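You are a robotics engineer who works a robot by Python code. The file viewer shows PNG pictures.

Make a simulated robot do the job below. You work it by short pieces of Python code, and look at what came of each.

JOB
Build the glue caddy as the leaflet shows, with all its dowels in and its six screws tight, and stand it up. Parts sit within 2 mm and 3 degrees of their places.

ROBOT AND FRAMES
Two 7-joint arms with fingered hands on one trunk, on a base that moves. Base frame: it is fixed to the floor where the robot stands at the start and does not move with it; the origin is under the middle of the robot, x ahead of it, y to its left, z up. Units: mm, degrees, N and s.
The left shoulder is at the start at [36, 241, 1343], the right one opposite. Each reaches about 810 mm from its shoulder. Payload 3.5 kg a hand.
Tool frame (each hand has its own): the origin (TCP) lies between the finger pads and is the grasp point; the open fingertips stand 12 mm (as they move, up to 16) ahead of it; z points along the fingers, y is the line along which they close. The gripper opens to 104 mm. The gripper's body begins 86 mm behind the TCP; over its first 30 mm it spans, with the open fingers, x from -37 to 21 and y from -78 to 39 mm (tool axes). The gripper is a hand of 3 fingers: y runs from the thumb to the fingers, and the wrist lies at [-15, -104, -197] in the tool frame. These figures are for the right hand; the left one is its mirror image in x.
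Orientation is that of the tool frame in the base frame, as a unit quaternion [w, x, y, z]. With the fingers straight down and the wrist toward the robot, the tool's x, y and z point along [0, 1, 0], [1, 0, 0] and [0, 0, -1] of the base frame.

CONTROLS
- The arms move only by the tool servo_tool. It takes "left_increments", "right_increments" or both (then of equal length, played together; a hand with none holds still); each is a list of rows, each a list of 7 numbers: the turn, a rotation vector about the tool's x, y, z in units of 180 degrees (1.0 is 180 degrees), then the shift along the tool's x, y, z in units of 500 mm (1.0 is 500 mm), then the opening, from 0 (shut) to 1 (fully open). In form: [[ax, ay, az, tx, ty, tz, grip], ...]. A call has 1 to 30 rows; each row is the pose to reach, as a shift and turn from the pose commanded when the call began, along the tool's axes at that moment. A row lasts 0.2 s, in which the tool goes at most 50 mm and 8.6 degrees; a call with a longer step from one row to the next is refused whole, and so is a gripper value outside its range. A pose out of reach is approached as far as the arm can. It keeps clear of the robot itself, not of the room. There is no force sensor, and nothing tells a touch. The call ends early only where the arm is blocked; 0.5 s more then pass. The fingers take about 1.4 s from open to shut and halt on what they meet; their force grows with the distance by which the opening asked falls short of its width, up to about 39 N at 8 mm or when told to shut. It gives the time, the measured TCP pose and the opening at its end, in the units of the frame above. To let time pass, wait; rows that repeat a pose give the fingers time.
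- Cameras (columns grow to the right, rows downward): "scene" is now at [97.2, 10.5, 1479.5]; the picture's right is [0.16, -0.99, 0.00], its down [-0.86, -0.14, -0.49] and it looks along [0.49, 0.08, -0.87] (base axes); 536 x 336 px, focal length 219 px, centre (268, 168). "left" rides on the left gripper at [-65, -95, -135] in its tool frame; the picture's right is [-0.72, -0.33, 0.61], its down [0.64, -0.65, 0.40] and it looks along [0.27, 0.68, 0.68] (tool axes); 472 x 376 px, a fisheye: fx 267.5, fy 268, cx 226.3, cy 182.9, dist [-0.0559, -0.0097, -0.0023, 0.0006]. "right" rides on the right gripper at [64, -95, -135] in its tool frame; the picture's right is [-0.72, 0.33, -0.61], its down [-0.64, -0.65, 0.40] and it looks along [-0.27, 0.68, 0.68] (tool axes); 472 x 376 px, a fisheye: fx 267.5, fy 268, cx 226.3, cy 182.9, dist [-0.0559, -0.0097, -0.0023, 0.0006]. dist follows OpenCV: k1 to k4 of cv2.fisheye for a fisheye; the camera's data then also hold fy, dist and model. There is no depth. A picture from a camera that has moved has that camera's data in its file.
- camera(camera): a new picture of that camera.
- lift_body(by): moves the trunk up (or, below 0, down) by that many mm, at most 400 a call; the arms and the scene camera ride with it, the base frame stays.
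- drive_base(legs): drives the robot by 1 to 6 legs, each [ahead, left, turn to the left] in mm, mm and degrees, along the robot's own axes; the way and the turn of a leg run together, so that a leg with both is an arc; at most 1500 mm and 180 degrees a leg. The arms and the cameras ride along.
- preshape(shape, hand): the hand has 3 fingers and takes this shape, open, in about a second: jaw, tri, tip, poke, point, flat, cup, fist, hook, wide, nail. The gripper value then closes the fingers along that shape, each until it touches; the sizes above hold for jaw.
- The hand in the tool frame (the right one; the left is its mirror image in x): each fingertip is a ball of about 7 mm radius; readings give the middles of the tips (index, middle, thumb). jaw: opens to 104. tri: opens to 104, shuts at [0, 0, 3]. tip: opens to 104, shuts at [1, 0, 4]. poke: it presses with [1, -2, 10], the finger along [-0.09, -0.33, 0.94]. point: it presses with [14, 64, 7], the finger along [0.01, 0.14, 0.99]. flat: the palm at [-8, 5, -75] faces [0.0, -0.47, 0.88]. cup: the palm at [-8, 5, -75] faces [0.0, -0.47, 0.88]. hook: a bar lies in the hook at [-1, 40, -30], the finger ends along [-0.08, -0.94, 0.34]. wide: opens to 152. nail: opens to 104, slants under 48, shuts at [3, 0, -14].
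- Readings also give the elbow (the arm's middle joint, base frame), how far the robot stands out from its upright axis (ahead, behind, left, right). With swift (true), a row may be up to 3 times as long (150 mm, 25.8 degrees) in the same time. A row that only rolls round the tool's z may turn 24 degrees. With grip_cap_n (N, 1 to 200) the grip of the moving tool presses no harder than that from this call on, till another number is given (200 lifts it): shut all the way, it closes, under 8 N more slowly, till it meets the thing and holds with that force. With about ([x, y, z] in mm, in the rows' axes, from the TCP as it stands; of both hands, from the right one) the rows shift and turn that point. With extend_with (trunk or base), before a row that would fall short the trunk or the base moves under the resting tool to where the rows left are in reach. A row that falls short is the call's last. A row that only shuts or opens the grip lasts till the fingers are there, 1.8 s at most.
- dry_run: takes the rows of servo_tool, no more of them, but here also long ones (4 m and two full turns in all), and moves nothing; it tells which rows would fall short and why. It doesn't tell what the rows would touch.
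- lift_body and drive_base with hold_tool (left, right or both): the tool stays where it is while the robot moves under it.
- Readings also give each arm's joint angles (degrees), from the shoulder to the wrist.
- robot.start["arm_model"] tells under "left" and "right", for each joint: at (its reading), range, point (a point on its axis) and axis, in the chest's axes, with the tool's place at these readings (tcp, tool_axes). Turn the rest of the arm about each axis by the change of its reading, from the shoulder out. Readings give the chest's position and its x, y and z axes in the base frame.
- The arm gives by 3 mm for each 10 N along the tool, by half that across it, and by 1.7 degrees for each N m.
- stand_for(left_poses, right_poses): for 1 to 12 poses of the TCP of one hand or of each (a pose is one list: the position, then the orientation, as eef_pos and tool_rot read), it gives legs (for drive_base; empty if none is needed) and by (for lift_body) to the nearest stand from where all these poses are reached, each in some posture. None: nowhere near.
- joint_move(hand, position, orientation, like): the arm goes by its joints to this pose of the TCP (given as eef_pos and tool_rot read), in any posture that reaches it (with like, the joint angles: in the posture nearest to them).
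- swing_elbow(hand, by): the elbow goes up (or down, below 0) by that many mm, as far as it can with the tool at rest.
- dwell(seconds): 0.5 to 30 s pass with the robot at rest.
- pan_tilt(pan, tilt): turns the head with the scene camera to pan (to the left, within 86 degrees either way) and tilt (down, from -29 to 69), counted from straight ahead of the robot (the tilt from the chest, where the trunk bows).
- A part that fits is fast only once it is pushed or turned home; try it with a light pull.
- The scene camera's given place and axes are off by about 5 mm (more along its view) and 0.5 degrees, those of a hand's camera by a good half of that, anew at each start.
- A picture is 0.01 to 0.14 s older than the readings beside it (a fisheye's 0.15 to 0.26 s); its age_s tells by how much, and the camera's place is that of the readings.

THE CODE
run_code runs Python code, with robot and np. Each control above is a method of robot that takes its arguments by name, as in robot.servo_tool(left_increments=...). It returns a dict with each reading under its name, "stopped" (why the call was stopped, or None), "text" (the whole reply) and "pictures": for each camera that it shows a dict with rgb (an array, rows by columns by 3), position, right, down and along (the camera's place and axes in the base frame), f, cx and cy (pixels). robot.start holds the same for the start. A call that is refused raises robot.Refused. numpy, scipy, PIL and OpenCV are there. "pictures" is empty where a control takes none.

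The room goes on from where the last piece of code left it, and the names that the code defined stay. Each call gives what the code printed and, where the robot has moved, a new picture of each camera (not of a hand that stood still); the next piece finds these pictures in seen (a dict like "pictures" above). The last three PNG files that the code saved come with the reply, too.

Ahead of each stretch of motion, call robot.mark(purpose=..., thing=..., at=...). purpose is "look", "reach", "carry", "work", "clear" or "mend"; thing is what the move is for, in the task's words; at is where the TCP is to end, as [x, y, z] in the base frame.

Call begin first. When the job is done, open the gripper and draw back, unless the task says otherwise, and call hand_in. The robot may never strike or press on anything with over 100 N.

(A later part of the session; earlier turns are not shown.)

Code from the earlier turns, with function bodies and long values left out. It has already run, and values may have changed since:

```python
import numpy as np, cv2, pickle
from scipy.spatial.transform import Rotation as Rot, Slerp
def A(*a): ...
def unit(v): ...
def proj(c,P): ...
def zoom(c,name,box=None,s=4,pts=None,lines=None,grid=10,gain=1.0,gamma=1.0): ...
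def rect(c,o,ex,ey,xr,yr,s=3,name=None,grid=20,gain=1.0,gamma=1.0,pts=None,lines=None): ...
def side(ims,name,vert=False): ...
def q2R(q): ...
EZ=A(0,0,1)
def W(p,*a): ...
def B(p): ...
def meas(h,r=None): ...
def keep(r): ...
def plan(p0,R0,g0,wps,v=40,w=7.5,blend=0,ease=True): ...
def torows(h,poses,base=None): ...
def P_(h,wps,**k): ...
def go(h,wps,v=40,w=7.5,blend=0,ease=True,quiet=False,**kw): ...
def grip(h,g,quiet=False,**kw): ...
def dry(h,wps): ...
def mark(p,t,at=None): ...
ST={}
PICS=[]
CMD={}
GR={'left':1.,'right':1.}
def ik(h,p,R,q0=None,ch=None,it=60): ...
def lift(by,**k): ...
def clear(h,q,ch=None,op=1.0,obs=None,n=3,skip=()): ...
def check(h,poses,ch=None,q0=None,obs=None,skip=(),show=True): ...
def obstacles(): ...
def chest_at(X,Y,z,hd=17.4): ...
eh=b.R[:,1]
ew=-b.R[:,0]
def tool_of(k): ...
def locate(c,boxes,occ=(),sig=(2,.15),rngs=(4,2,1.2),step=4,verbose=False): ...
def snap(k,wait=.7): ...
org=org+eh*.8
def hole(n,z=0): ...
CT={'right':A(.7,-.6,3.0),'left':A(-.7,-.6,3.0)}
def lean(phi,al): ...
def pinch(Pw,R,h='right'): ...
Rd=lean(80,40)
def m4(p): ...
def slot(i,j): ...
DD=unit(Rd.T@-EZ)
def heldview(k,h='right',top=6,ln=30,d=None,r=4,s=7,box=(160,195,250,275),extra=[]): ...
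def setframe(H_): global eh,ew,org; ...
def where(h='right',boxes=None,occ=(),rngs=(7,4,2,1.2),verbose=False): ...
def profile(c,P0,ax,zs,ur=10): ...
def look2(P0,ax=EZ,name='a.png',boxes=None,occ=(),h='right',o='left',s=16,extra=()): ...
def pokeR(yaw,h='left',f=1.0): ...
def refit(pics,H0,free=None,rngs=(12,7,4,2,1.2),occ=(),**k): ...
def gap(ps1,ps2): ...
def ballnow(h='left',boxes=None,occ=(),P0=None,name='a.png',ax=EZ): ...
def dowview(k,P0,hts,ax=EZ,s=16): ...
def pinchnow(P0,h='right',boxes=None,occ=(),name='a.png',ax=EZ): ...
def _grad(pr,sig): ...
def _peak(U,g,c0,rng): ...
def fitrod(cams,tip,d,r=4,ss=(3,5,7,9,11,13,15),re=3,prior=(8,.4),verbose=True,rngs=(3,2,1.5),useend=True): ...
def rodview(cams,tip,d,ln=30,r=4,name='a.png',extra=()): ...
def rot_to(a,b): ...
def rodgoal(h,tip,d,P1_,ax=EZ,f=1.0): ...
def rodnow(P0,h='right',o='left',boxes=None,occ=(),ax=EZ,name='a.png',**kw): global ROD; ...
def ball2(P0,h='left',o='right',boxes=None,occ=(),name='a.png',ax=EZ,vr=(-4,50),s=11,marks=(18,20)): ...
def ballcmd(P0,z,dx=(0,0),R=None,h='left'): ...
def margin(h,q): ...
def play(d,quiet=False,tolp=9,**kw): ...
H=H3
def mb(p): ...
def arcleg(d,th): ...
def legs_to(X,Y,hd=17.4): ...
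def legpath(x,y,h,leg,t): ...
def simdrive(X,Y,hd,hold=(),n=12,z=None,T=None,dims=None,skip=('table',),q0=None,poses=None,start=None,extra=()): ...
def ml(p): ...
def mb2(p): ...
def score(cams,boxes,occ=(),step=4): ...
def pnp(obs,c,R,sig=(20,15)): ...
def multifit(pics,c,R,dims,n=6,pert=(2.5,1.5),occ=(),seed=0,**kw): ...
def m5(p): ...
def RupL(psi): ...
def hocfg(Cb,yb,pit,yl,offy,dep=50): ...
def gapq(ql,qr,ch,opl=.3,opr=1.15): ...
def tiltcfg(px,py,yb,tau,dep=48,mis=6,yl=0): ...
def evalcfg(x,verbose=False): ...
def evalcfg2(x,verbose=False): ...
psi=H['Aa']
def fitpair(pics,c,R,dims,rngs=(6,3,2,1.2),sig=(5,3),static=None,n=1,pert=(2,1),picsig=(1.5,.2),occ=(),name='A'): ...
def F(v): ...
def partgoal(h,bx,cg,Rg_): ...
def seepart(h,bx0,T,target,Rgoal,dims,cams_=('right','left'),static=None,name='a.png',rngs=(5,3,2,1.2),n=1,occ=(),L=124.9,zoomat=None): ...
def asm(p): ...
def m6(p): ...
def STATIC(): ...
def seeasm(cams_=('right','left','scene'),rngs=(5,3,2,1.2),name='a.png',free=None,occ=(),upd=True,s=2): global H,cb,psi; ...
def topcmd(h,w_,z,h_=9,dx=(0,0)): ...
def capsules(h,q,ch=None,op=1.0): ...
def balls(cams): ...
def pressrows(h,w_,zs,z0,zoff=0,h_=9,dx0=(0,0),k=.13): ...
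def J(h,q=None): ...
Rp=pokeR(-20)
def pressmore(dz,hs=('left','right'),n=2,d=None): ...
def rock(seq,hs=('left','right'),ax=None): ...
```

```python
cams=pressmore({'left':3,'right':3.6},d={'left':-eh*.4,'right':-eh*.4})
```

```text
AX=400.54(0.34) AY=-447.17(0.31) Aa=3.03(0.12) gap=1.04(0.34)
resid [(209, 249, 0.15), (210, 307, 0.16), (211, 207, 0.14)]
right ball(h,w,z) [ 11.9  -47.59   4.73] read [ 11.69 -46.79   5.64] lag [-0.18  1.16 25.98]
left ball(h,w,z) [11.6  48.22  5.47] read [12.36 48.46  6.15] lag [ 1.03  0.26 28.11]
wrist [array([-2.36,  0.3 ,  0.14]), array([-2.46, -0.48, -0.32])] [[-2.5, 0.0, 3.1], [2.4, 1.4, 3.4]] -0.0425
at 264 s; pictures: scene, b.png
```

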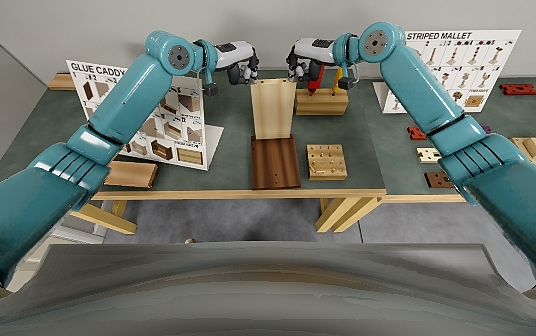

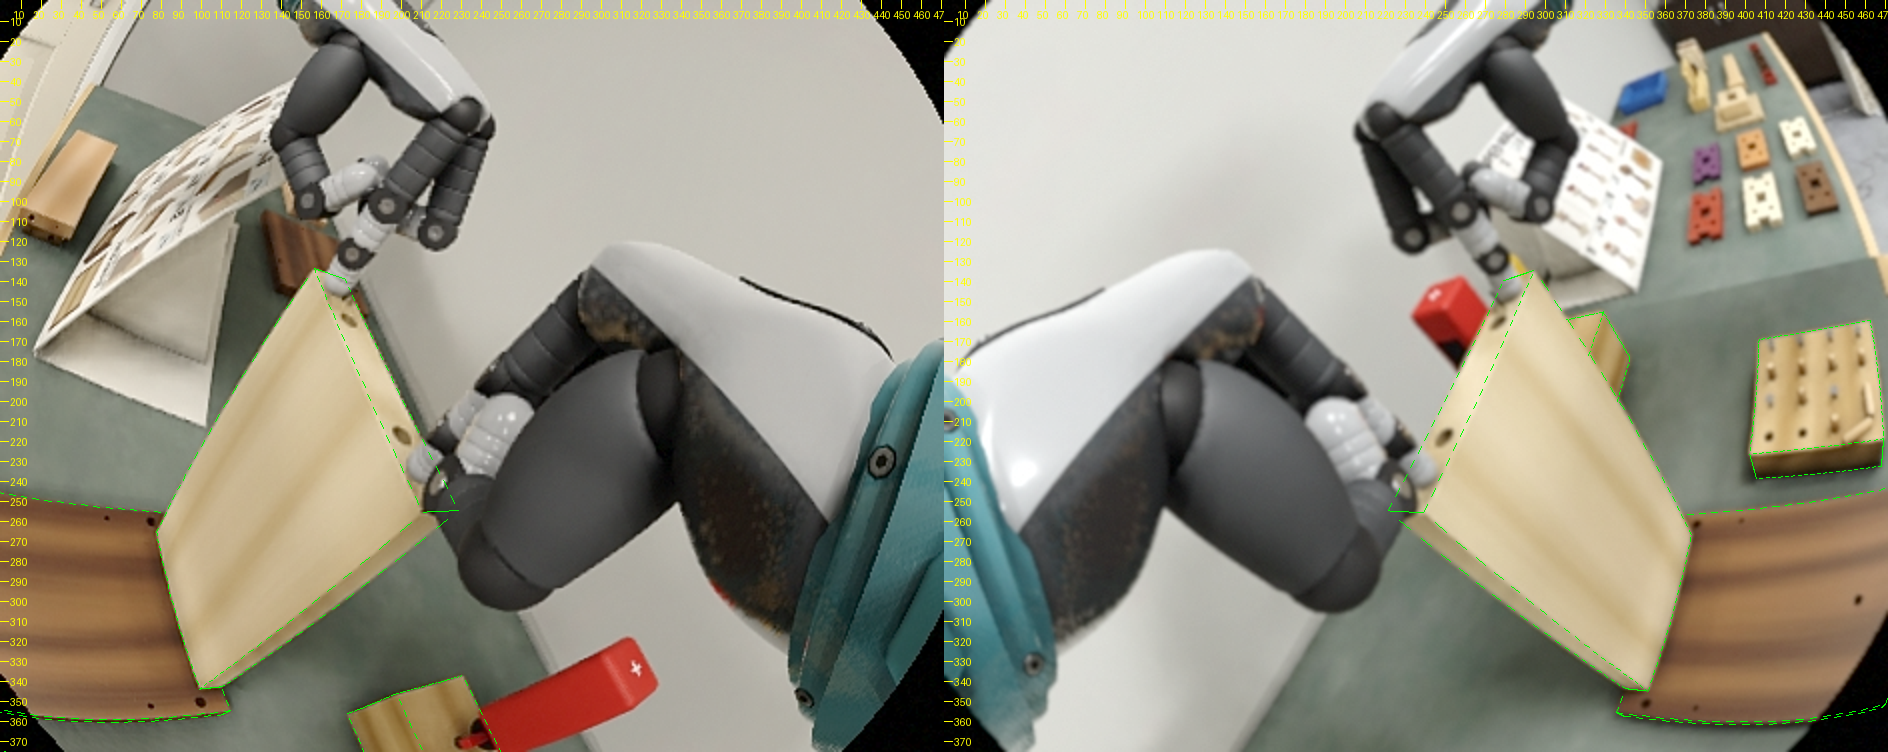

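```python
cams=pressmore({'left':3,'right':3})
```

```text
AX=400.43(0.34) AY=-447.35(0.30) Aa=3.01(0.12) gap=0.27(0.34)
resid [(212, 250, 0.15), (213, 306, 0.15), (214, 205, 0.15)]
right ball(h,w,z) [ 11.5  -47.34   3.67] read [ 11.29 -46.55   4.58] lag [-0.47  1.21 27.91]
left ball(h,w,z) [11.41 48.13  4.27] read [11.92 48.55  4.06] lag [ 0.97 -0.02 29.9 ]
wrist [array([-2.61,  0.28,  0.15]), array([-2.43, -0.34, -0.41])] [[-2.1, -0.3, 3.9], [2.4, 1.4, 3.4]] -0.0424
at 265 s; pictures: scene, b.png
```

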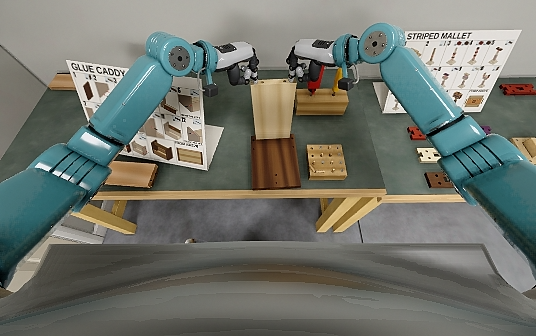

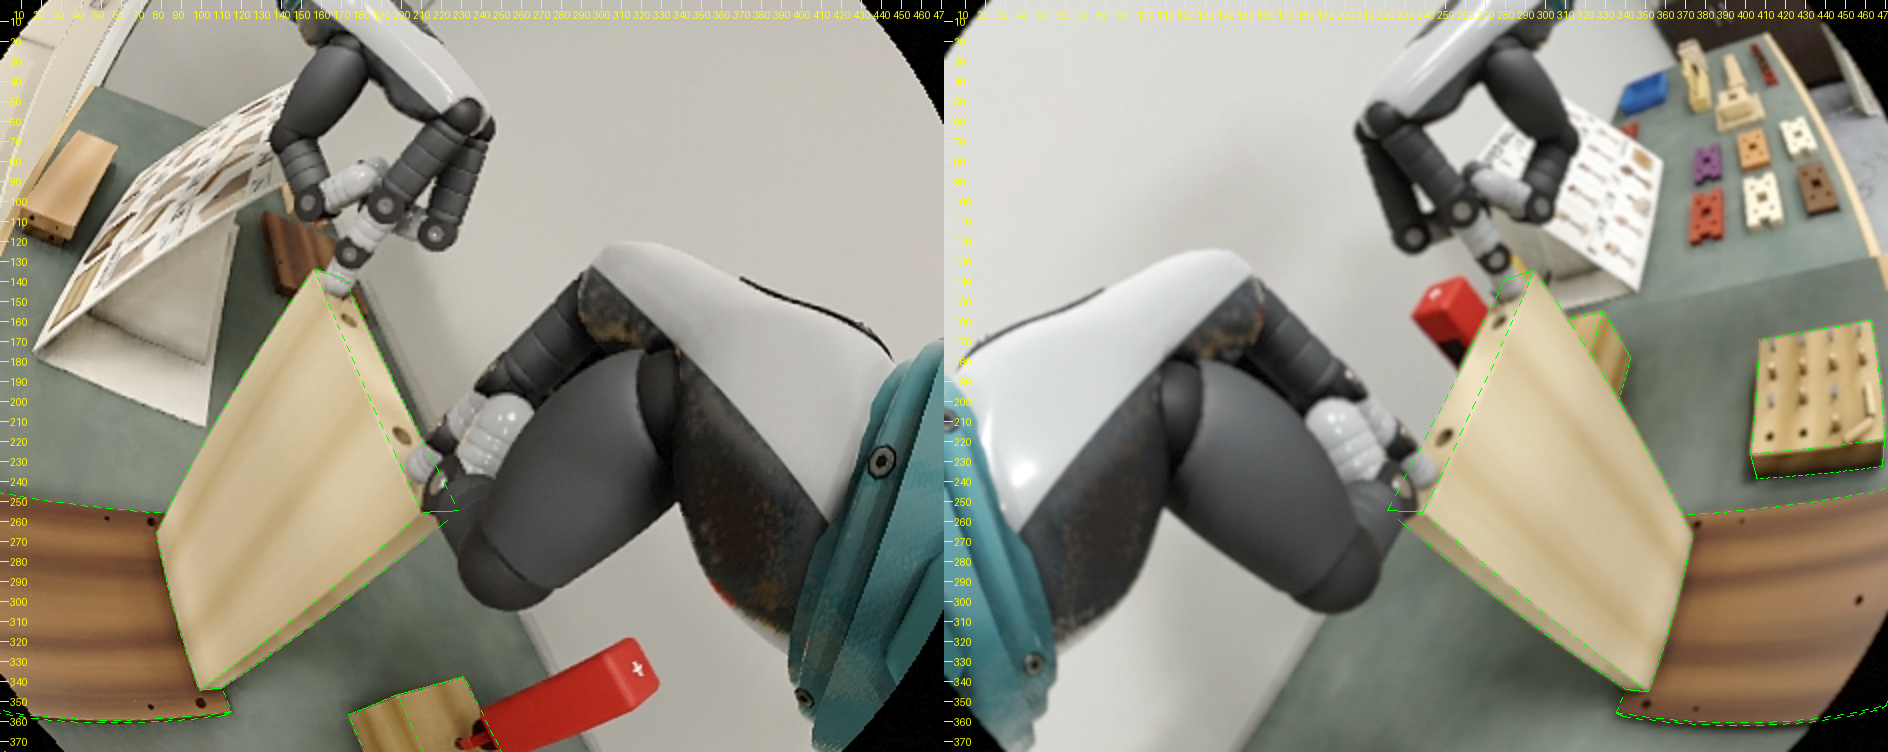

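```python
cams=pressmore({'left':2,'right':2},n=1)
uv=proj(cams[0],hole('bR')); zoom(cams[0],'a.png',(60,240,140,370),8,gamma=.6)
```

```text
AX=400.44(0.35) AY=-447.15(0.31) Aa=3.00(0.12) gap=-0.48(0.35)
resid [(215, 252, 0.16), (216, 308, 0.16), (217, 204, 0.13)]
right ball(h,w,z) [ 10.84 -46.8    3.16] read [ 11.07 -47.3    3.73] lag [-1.13  1.93 29.4 ]
left ball(h,w,z) [11.65 48.06  3.64] read [12.15 48.48  3.43] lag [ 1.17  0.1  31.26]
wrist [array([-2.73,  0.23,  0.09]), array([-2.54, -0.33, -0.41])] [[-2.1, -0.3, 3.9], [1.9, 0.1, 3.2]] -0.0422
at 266 s; pictures: scene, b.png, a.png
```

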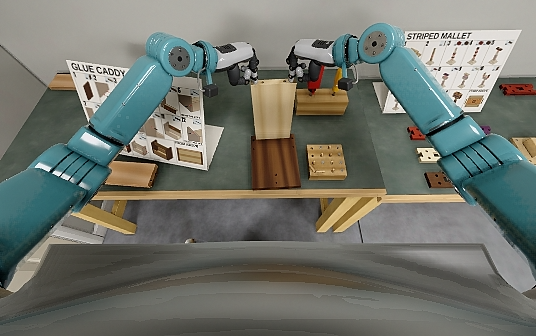

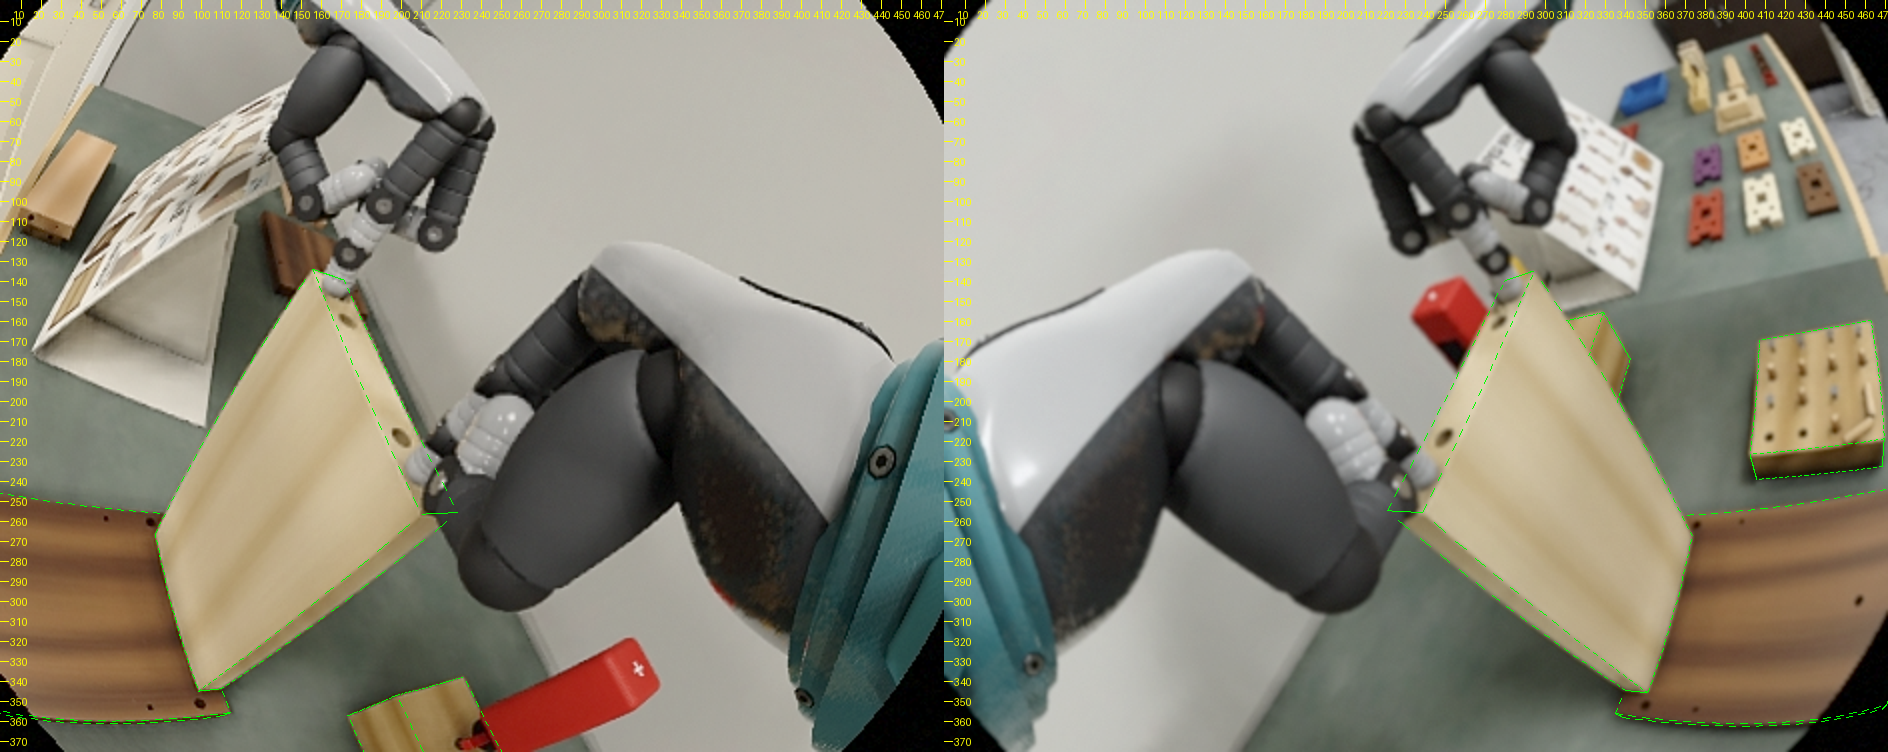

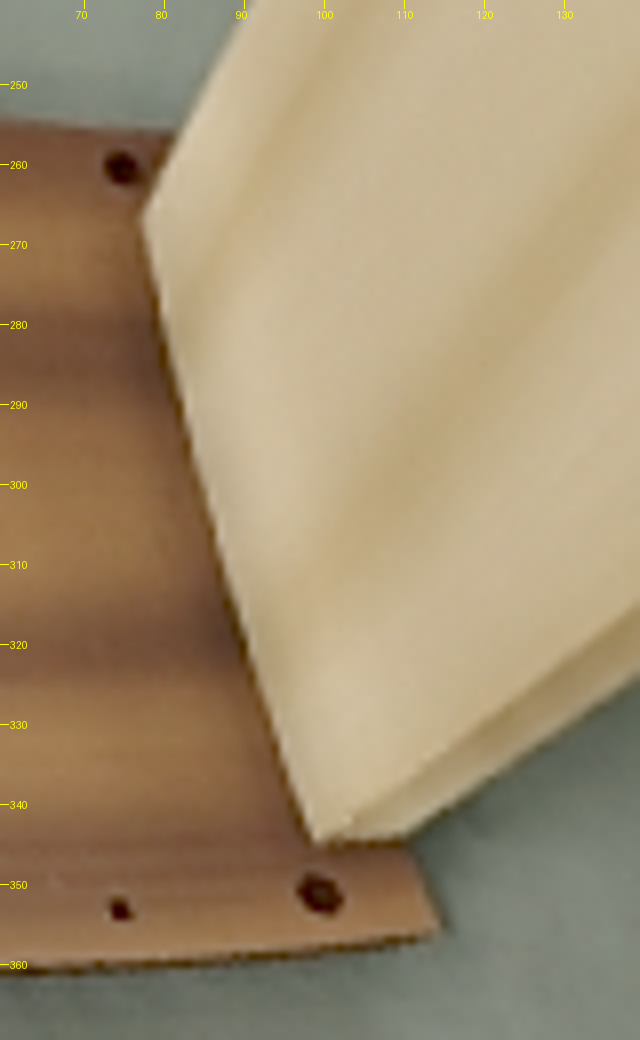

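```python
H['gap']=0
ch=chest_at(-72,-421,1248,17.0); OB=[o for o in obstacles() if o.name!='table']+asm(H)
for yw in (135,145):
    Rq=lean(yw+psi,40); q,ep,ea=ik('right',pinch(hole('rR',24),Rq),Rq,A(50,20,-60,80,30,-40,-30),ch); print(yw,round(ep,1),q.round(),clear('right',q,ch,.1,OB,n=3))
LW=(W(405,-385,880),lean(-28,-33))
q,ep,ea=ik('left',*LW,A(30,20,-50,100,10,-30,30),ch); print(ep,q.round(),clear('left',q,ch,0,OB+[m4(H)[0]],n=3))
up=lambda h,z:(CMD[h][0]+EZ*z+unit(CMD[h][1][:,1]*A(1,1,0))*min(z,25)*.12,CMD[h][1],1.)
l0=[up('left',z) for z in (7,16,26,38,50)]; r0=[up('right',z) for z in (7,16,26,38,50)]
pdw=pinch(slot(2,1)+EZ*(40+88),Rd)
wl=[(l0[-1][0]+W(-70,15,8),lean(-40,-5),1.),(LW[0]+EZ*88,LW[1],1.)]
wr=[(r0[-1][0]+W(-35,-80,5),lean(65,15),1.),(pdw,Rd,1.)]
ll=l0+plan(*l0[-1],wl,v=30,w=6,blend=15); rr=r0+plan(*r0[-1],wr,v=30,w=6,blend=15)
check('left',ll[4:],obs=OB); check('right',rr[4:],obs=OB); g_=gap(ll,rr); print(g_); assert g_[0]>20
for h_,rows in (('right',rr),('left',ll)):
    t=robot.dry_run(**{h_+'_increments':torows(h_,rows)})['text']; assert 'every row is in reach' in t,t
mark('reach','dowel',pinch(slot(2,1)+EZ*8,Rd))
play({'left':ll,'right':rr})
keep(robot.preshape(shape='tip',hand='right')); GR['right']=1.0
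lift(-88)
cams=seeasm(free=dict(AX=5,AY=5,Aa=3,gap=2,kX=2,kY=2))
```

```text
135 0.1 [  62.   20.  -67.   43.  116.  -70. -149.] [(11, 'thumb', 'bottom'), (17, 'fing', 'bottom'), (28, 'palm', 'block')]
145 1.0 [  70.    5.  -67.   11.  116.  -86. -169.] [(11, 'thumb', 'bottom'), (20, 'fing', 'bottom'), (26, 'fing', 'block')]
0.005502445561443976 [ 37.   7. -62. 100. -15. -92.  20.] [(41, 'fing', 'bottom'), (66, 'thumb', 'side'), (70, 'fing', 'side')]
left ik err 0.0 0.0 q end [ 48.  11. -75.  95.  -1. -90.  34.] elbow [ 180. -154. 1129.] [(29, 'fing', 'bottom'), (30, 'thumb', 'bottom'), (71, 'palm', 'bottom'), (116, 'palm', 'leaf')]
right ik err 0.1 0.0 q end [ 30.  50. -53. 111.  40. -36. -40.] elbow [  68. -882. 1155.] [(32, 'thumb', 'bottom'), (48, 'fing', 'bottom'), (74, 'palm', 'bottom'), (116, 'thumb', 'block')]
(37, 2, 'fing', 'fing')
left bench [ 405.15 -384.87  971.3 ] off [0.15 0.13 3.3 ] ang [ 0.21  0.07 -0.18] open 0.1 q [48.1, 11.6, -75.4, 97.1, -0.8, -91.3, 33.8] elbow [ 189. -153. 1127.]
right bench [ 402.23 -606.54  966.  ] off [ 0.97  0.39 -0.35] ang [ 0.03 -0.07  0.18] open 0.0 q [29.0, 50.1, -51.9, 112.0, 39.0, -36.8, -39.4] elbow [  72. -881. 1154.]
t 269.9 robot bench [ -71.88 -420.65] head 17.0 chest z 1335.8 stopped None
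left bench [ 405.25 -383.54  882.9 ] off [0. 0. 0.] ang [0. 0. 0.] open 0.1 q [30.5, 3.7, -54.6, 101.0, -20.2, -89.7, 13.4] elbow [ 131. -191.  979.]
right bench [ 403.41 -607.12  880.9 ] off [0. 0. 0.] ang [0. 0. 0.] open 98.2 q [31.2, 53.2, -53.5, 116.2, 35.5, -36.5, -34.3] elbow [  83. -894. 1071.]
t 272.4 robot bench [ -71.88 -420.65] head 17.0 chest z 1247.6 stopped None
AX=401.14(0.49) AY=-446.36(0.35) Aa=2.74(0.08) gap=0.39(0.23) kX=387.32(0.46) kY=-620.82(0.36)
resid [(218, 397, 0.11), (219, 262, 0.14), (220, 214, 0.15)]
at 272 s; pictures: scene, right, left, a.png
```

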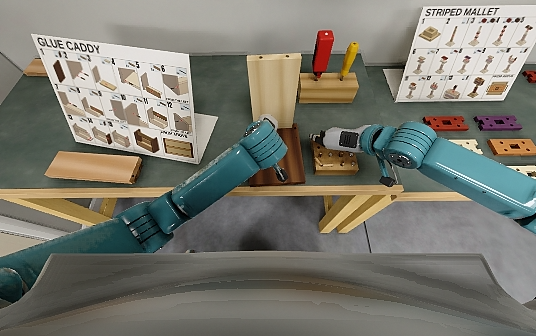

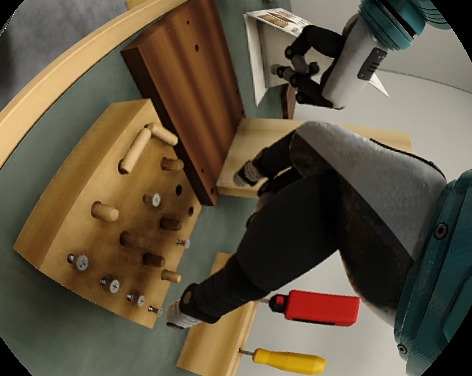

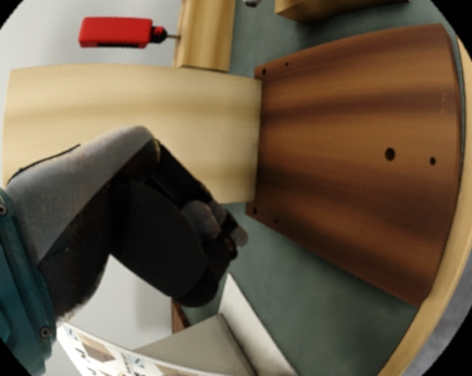

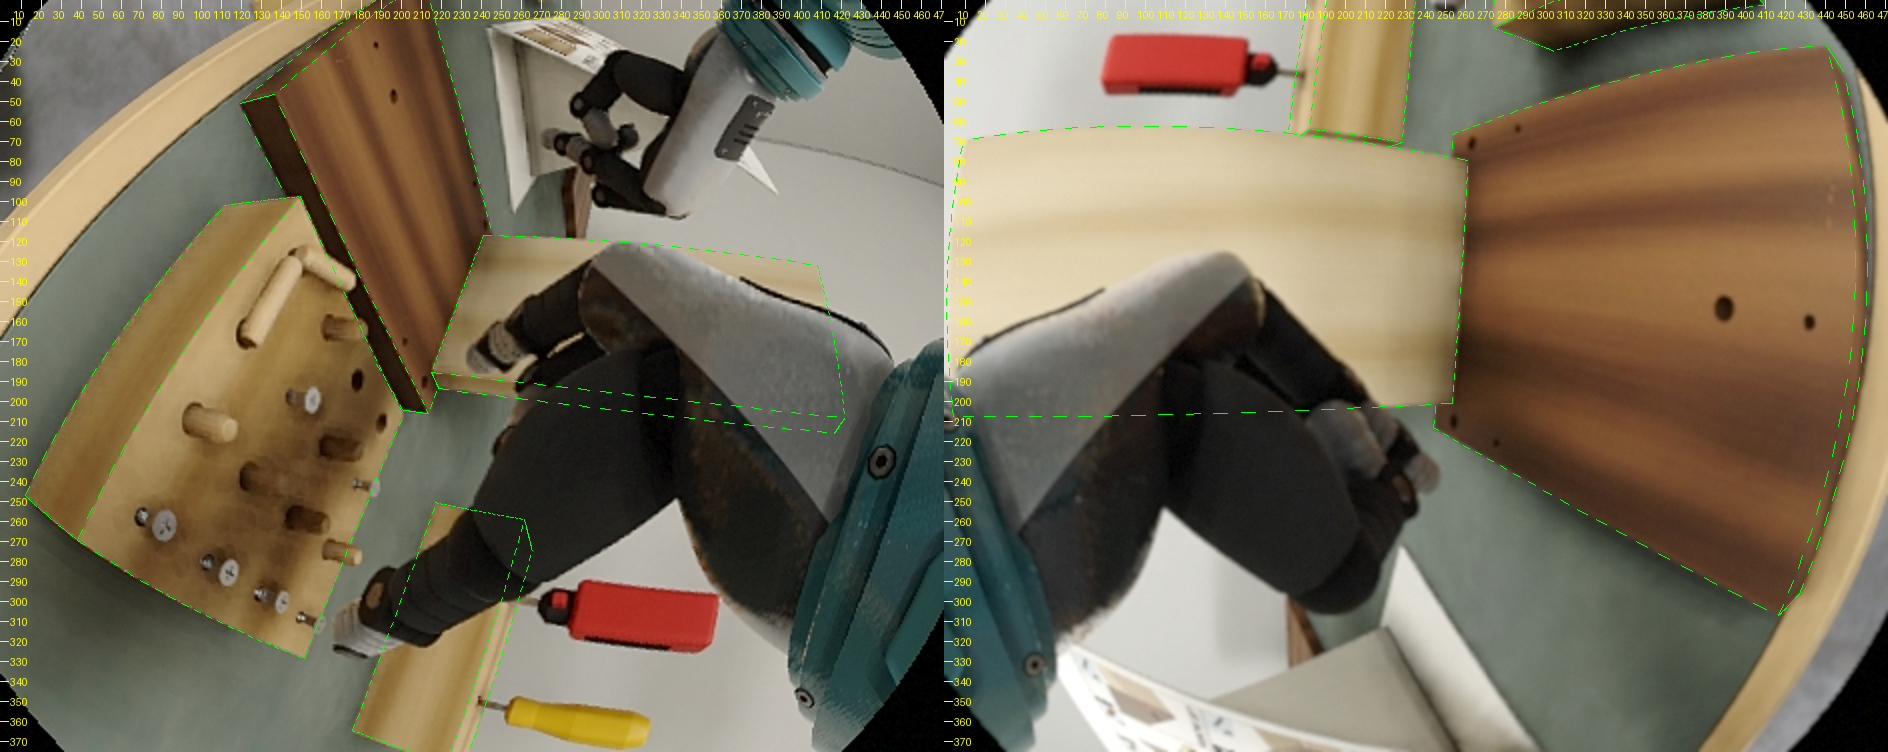

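```python
H['gap']=0
def pick_approach(i,j,Rq=None,h='right',dy=-2.0,z1=21,first=None):
    Rq=Rd if Rq is None else Rq; P0=slot(i,j)+Rq[:,1]*dy
    ph=pinch(P0+EZ*z1,Rq,h); p0=CMD[h][0]
    rows=(first or [])+[(p0+(ph-p0)*t,Rq,.16) for t in (.15,.35,.55,.72,.86,.95,1)]
    play({h:rows},quiet=True,grip_cap_n=5)
    return pinchnow(P0,h)
def pick_down(i,j,e,Rq=None,h='right',dy=-2.0,zg=8.0,lagz=1.0):
    Rq=Rd if Rq is None else Rq; P0=slot(i,j)+Rq[:,1]*dy
    p1=CMD[h][0]-e+EZ*(zg-lagz)
    go(h,[(p1,None,None)],v=4.5,quiet=True); return pinchnow(P0,h)
k,p,R,e=pick_approach(2,1)
k,p,R,e=pick_down(2,1,e)
```

```text
pinch [-0.07 -0.03 19.65] vis-cmd [-0.09 -0.04 -1.36] tips [[1.3, 14.6, 4.2], [-0.6, -17.2, 2.6]] open 20.5
pinch [-0.41  0.38  8.9 ] vis-cmd [-0.51  0.33  0.54] tips [[-0.3, 15.5, 4.1], [0.1, -15.3, 2.1]] open 16.8
at 276 s; pictures: scene, right, a.png
```

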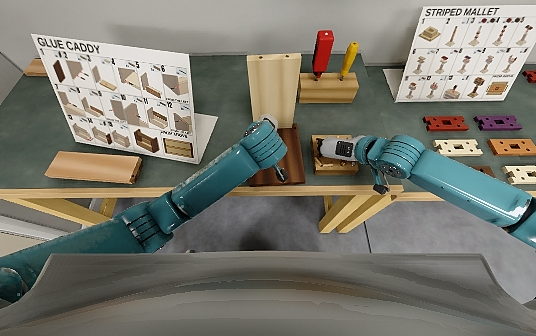

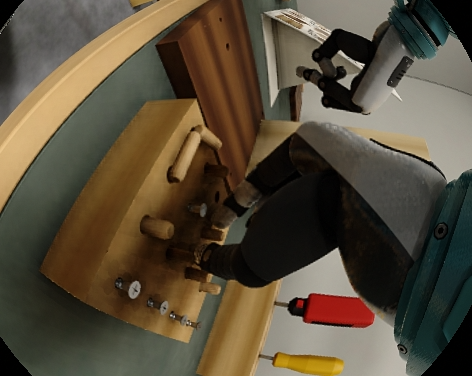

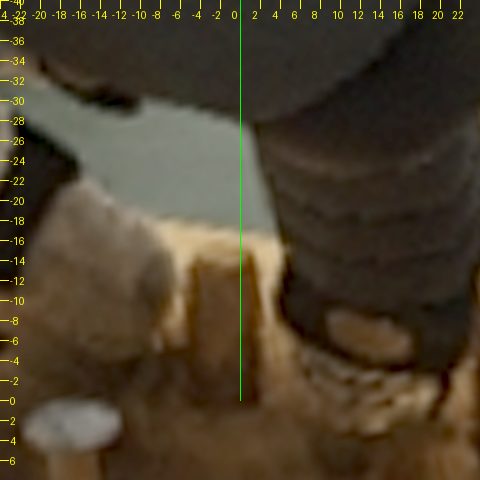

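```python
def pick_lift(h='right',zs=(4,10,18,26)):
    p0,R0=CMD[h]
    grip(h,0,grip_cap_n=5,quiet=True); print(ST['r'][h+'_opening'],ST['r'][h+'_fingertips'])
    play({h:[(p0,R0,0)]*2+[(p0+EZ*z,R0,0) for z in zs]},quiet=True)
    k,p,R=where(h); print(ST['r'][h+'_opening'],ST['r'][h+'_fingertips'])
    side([heldview(k,h),heldview(k,h,ln=.1,r=.1)],'a.png'); return k,p,R
k,p,R=pick_lift()
Rq=lean(psi+133,36)
ph=pinch(hole('rR',44)+eh*4-ew*7,Rq)
wr=[(CMD['right'][0]+W(20,10,10),lean(95,39),0),(ph+W(-8,-16,8),lean(psi+125,37),0),(ph,Rq,0)]
OB=[o for o in obstacles() if o.name!='table']+asm(H)
check('right',P_('right',wr,blend=8),obs=OB); dry('right',wr+[(pinch(hole('rR',17),Rq),Rq,0)])
```

```text
0.0 [[1.0, 10.8, 4.6], [-8.8, -3.7, -47.1], [0.4, -8.2, 3.6]]
0.0 [[0.7, 9.4, 5.1], [-8.7, -4.0, -53.8], [0.4, -8.2, 3.6]]
right ik err 0.1 0.0 q end [  64.   23.  -69.   51.  114.  -69. -138.] elbow [ 232. -760. 1104.] [(17, 'thumb', 'bottom'), (20, 'fing', 'bottom'), (25, 'thumb', 'block'), (29, 'fing', 'block')]
every row is in reach
right fingertips at the last pose, as now bent (base frame): [[611.0, -339.0, 832.0], [611.0, -369.0, 886.0], [627.0, -347.0, 833.0]]
at 282 s; pictures: scene, right, a.png
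```

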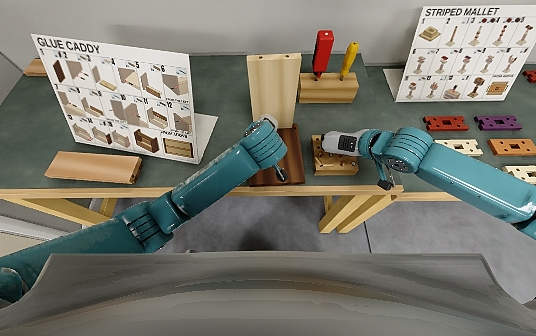

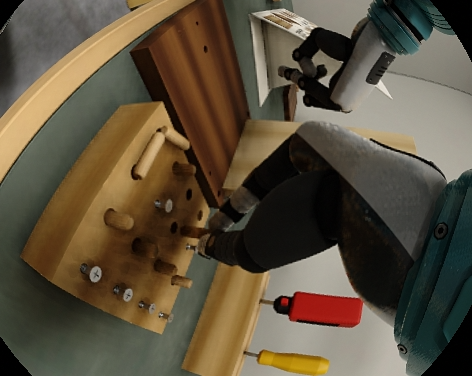

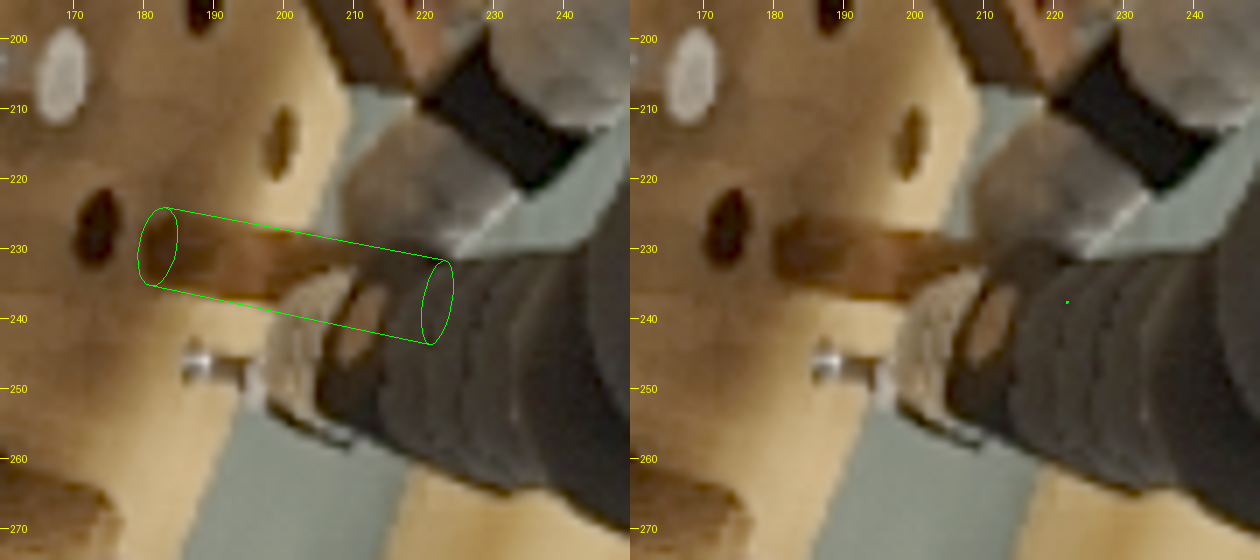

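```python
Rq=lean(psi+132,40)
ph=pinch(hole('rR',42)+eh*3-ew*6,Rq)
wr=[(CMD['right'][0]+W(20,10,10),lean(95,40),0),(ph+W(-8,-16,8),lean(psi+125,40),0),(ph,Rq,0)]
dry('right',wr+[(pinch(hole('rR',17),Rq),Rq,0)])
mark('carry','dowel',pinch(hole('rR',20),Rq))
go('right',wr,v=24,w=7,blend=8)
ROD=(CT['right']+DD*24,-DD)
cams=seeasm(('right','left'),name=None,free=dict(AX=2,AY=2,Aa=1,gap=2)); H['gap']=0
k,cl,tip,d=rodnow(hole('rR'))
```

```text
every row is in reach
right fingertips at the last pose, as now bent (base frame): [[611.0, -338.0, 832.0], [609.0, -372.0, 884.0], [627.0, -347.0, 833.0]]
right bench [ 484.91 -519.27  861.4 ] off [-0.41  0.64 -1.65] ang [-0.14 -0.3   0.05] open 0.0 q [60.5, 24.4, -64.7, 54.2, 112.7, -66.6, -140.9] elbow [ 222. -769. 1092.]
t 284.2 robot bench [ -71.88 -420.65] head 17.0 chest z 1247.5 stopped None
AX=400.63(0.24) AY=-446.35(0.18) Aa=2.86(0.10) gap=0.58(0.20)
resid [(224, 216, 0.18), (225, 271, 0.15)]
rod resid 0.55 1.7
tip-hole [-2.33 -7.03 16.76] dir [-0.01  0.17  0.99] 9.7 tool [15.98 -0.87 21.93] vis-cmd [-0.62 -0.71 -0.92] open 0.0
at 284 s; pictures: scene, right, a.png
```

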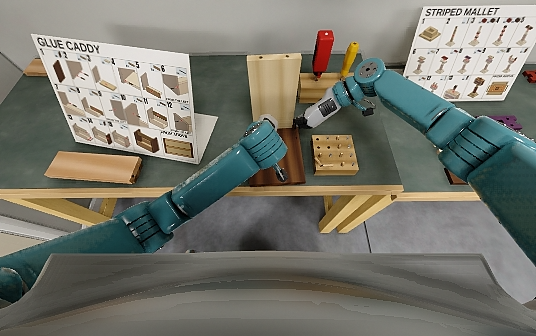

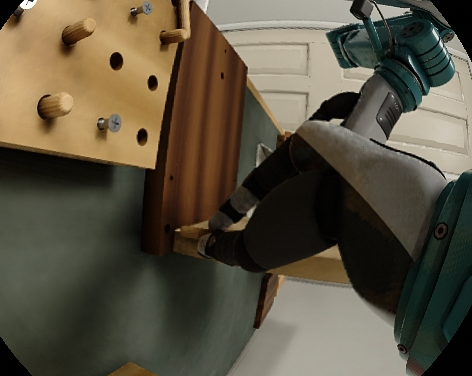

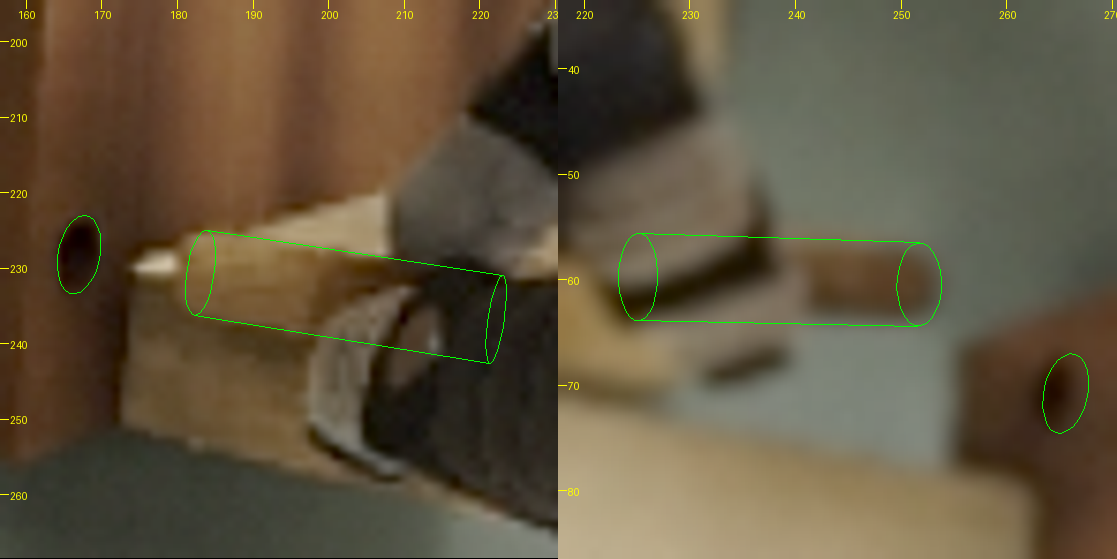

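```python
p,R=tool_of(k)
tip,d=fitrod([k,cl],p+R@(CT['right']+DD*23.5),EZ,ss=[(3,5,7,9,11,13),(2.5,4,5.5,7,8.5)],prior=(3,.06))
print(B(tip-hole('rR')),B(d),R.T@(tip-p)); ROD=(R.T@(tip-p),R.T@d)
a=rodview([k,cl],tip,d,name=None,extra=[hole('rR')])
side([a,side([zoom(k,None,(156,205,216,265),9,gamma=.6),zoom(cl,None,(220,40,280,100),9,gamma=.7)],None)],'a.png',vert=True)
e0=org-ew*62; rect(k,e0,eh,-EZ,(-15,45),(-30,22),16,'b.png',grid=2,gamma=.6,lines=[A([e0,e0+eh*18])])
```

```text
rod resid 0.37 1.01
[-2.4  -6.31 16.69] [-0.01  0.06  1.  ] [15.66 -0.31 22.27]
at 284 s; pictures: a.png, b.png
```

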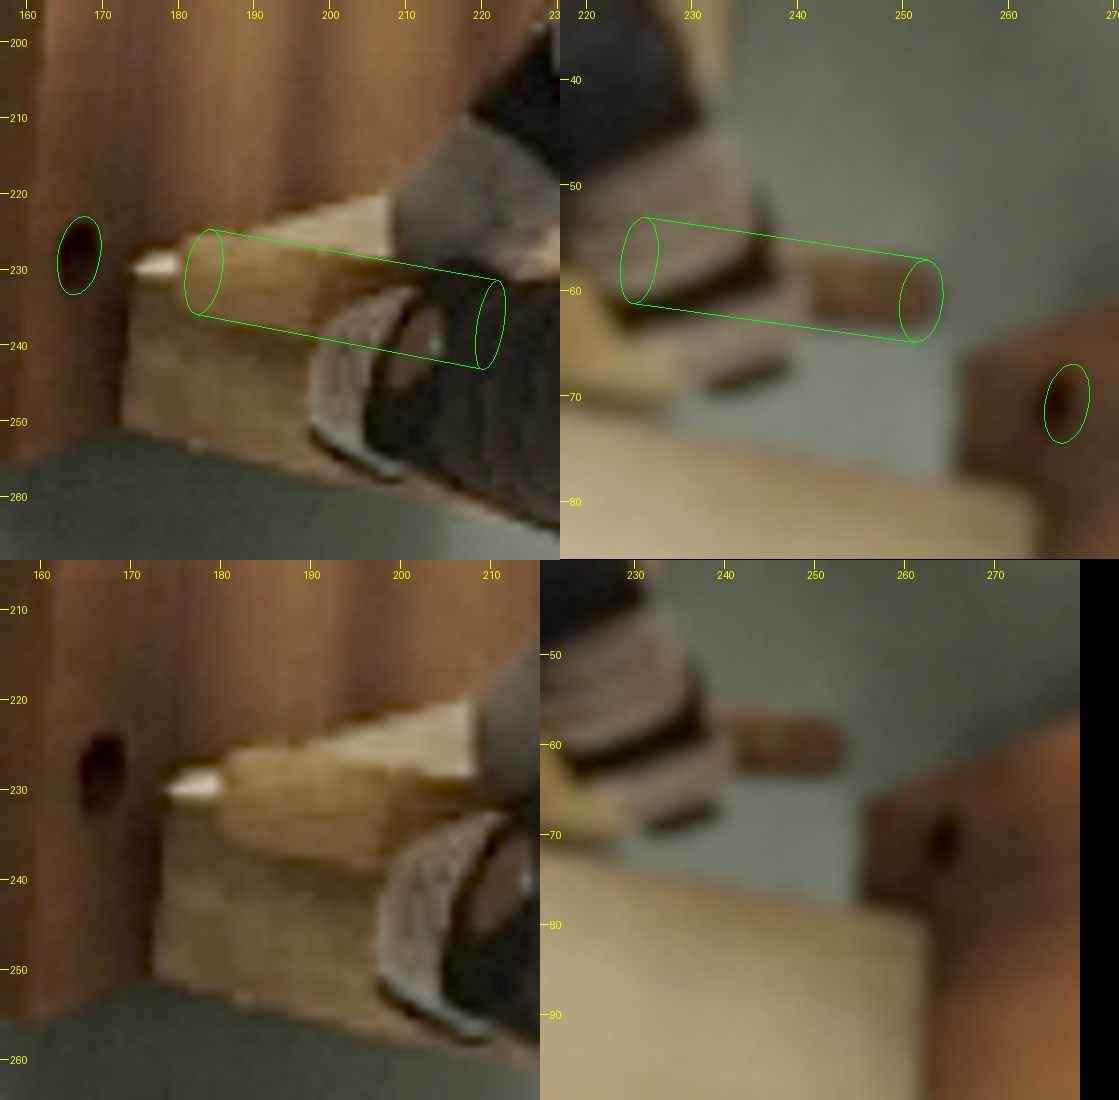

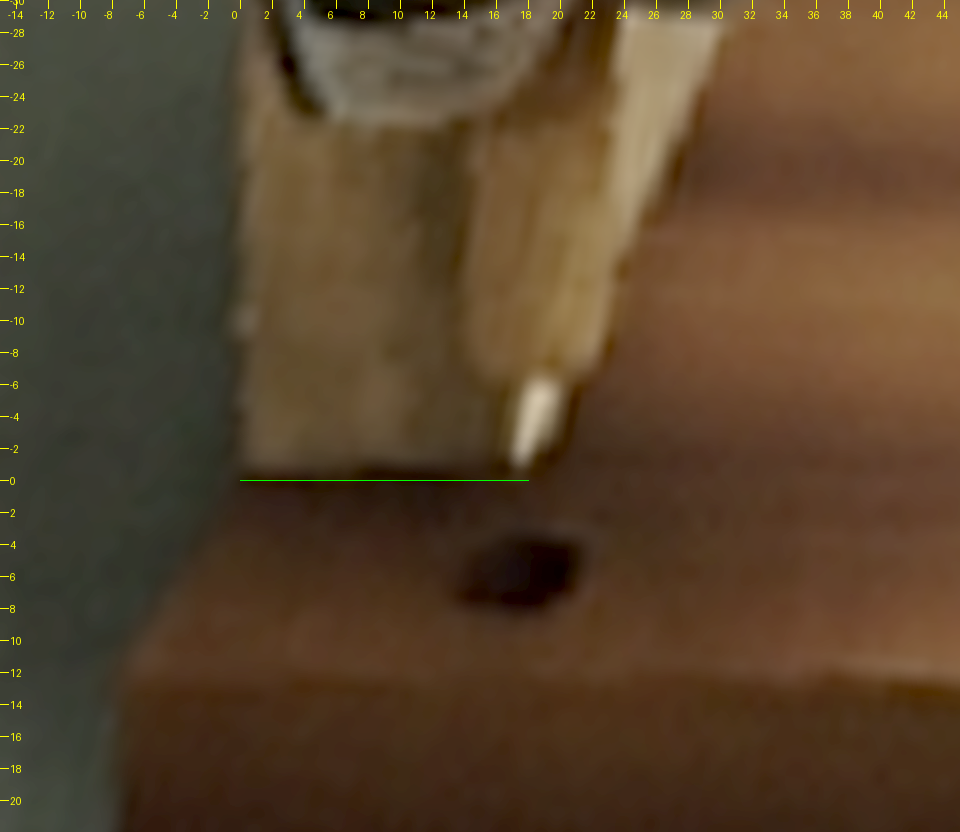

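```python
d=unit(W(-.01,.10,1)); tip=hole('rR')+W(-2.4,-6.6,16.7); ROD=(R.T@(tip-p),R.T@d)
pg,Rg=rodgoal('right',tip,d,hole('rR',5.5)+W(0,-.5,0))
print(clear('right',ik('right',pg-EZ*12,Rg)[0],None,0,OB,n=3))
go('right',[(pg,Rg,0)],v=4,w=2,quiet=True)
RK=dict(ss=[(3,5,7,9,11,13),(3,4.5,6,7.5,9)],prior=(2,.08),useend=False)
k,cl,tip,d=rodnow(hole('rR'),name='b.png',**RK)
side([zoom(k,None,(156,205,216,265),9,gamma=.6),zoom(cl,None,(220,40,280,100),9,gamma=.7)],'a.png')
```

```text
[(12, 'cam', 'block'), (15, 'thumb', 'bottom'), (17, 'palm', 'block')]
rod resid 0.6 1.2
tip-hole [ 1.06 -0.52  6.3 ] dir [-0.19  0.07  0.98] 11.6 tool [14.66 -0.25 23.08] vis-cmd [-0.55 -1.8  -0.31] open 0.0
at 286 s; pictures: scene, right, b.png, a.png
```

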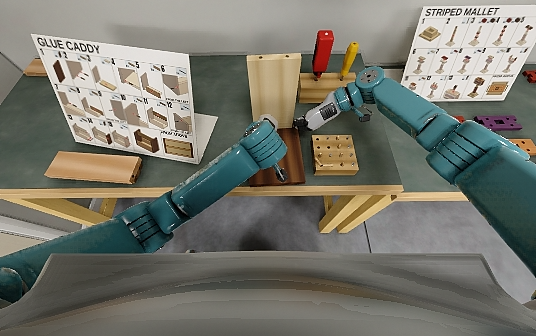

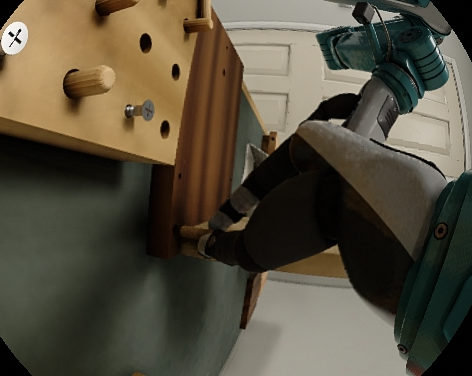

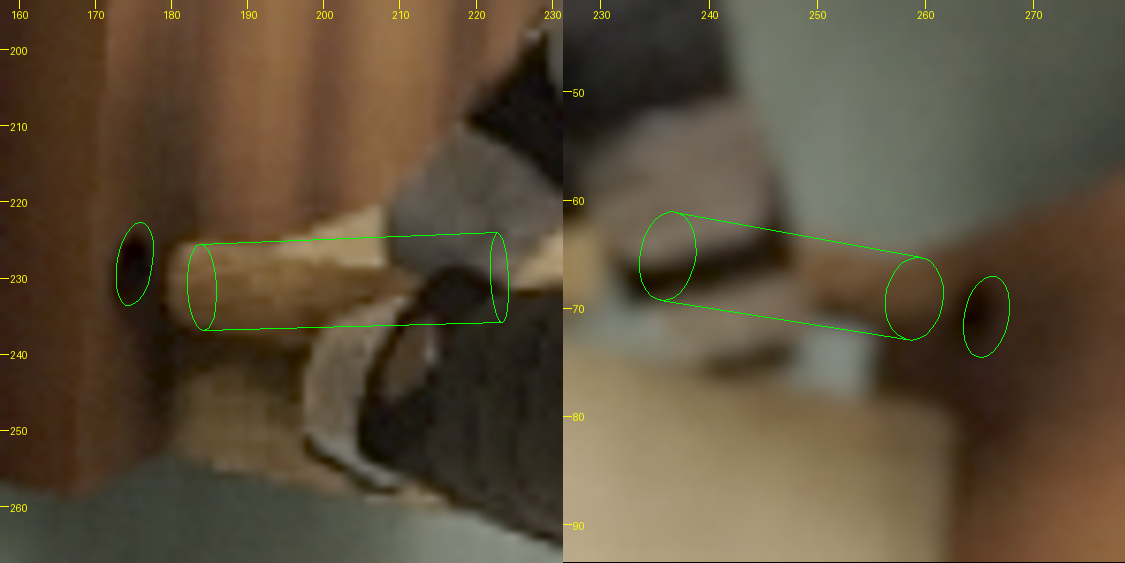

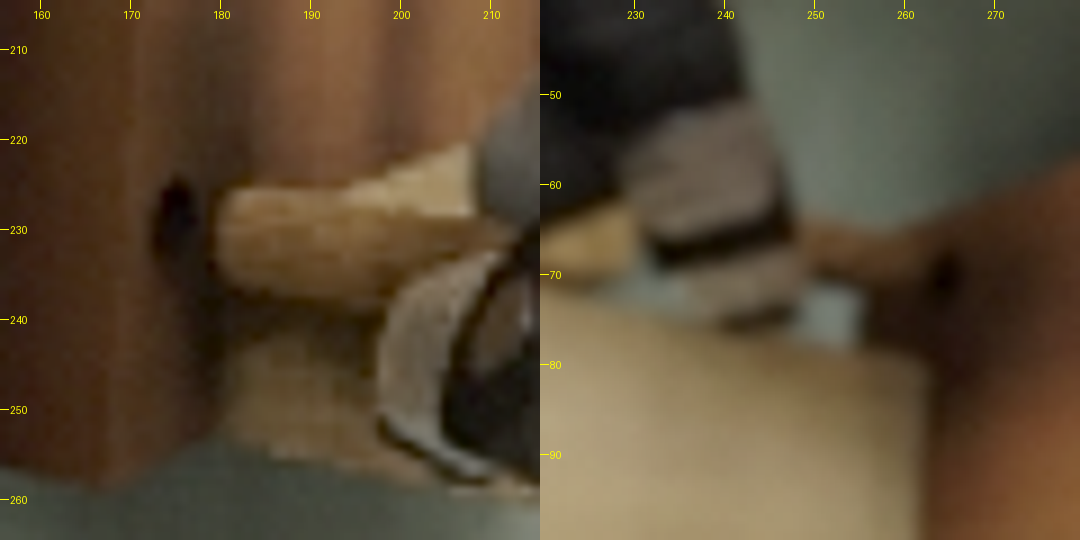

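```python
rp=[c_ for c_ in PICS if c_['name']=='right' and abs(c_['t']-284.2)<.2][-1]
k0=locate(rp,STATIC(),sig=(2.5,.3),rngs=(7,4,2,1.2)); p0_,R0_=tool_of(k0)
ROD=(R0_.T@(hole('rR')+W(-2.4,-6.6,16.7)-p0_),R0_.T@unit(W(-.01,.10,1))); print(ROD)
def rodpred(P0,k=None,cl=None,h='right',o='left',name='a.png',ax=EZ,boxes=None,occ=(),r=4,ln=30):
    if k is None: k,p,R=where(h,boxes,occ); cl=locate(snap(o),boxes or STATIC(),occ=occ,sig=(2.5,.3),rngs=(7,4,2,1.2))
    p,R=tool_of(k); tip=p+R@ROD[0]; d=R@ROD[1]
    print('tip-hole',B(tip-P0),'dir',B(d),'vis-cmd',B(p-CMD[h][0]),'open',ST['r'][h+'_opening'])
    a=rodview([k,cl],tip,d,extra=[P0],name=None,r=r,ln=ln); b=rodview([k,cl],tip,d,r=.01,ln=2.1,name=None); side([a,b],name,vert=True); return k,cl,tip,d
k,cl,tip,d=rodpred(hole('rR'),k,cl)
```

```text
(array([15.82, -0.52, 22.14]), array([-0.69,  0.07, -0.72]))
tip-hole [ 0.2  -1.76  6.17] dir [-0.01  0.    1.  ] vis-cmd [-0.55 -1.8  -0.31] open 0.0
at 286 s; pictures: a.png
```

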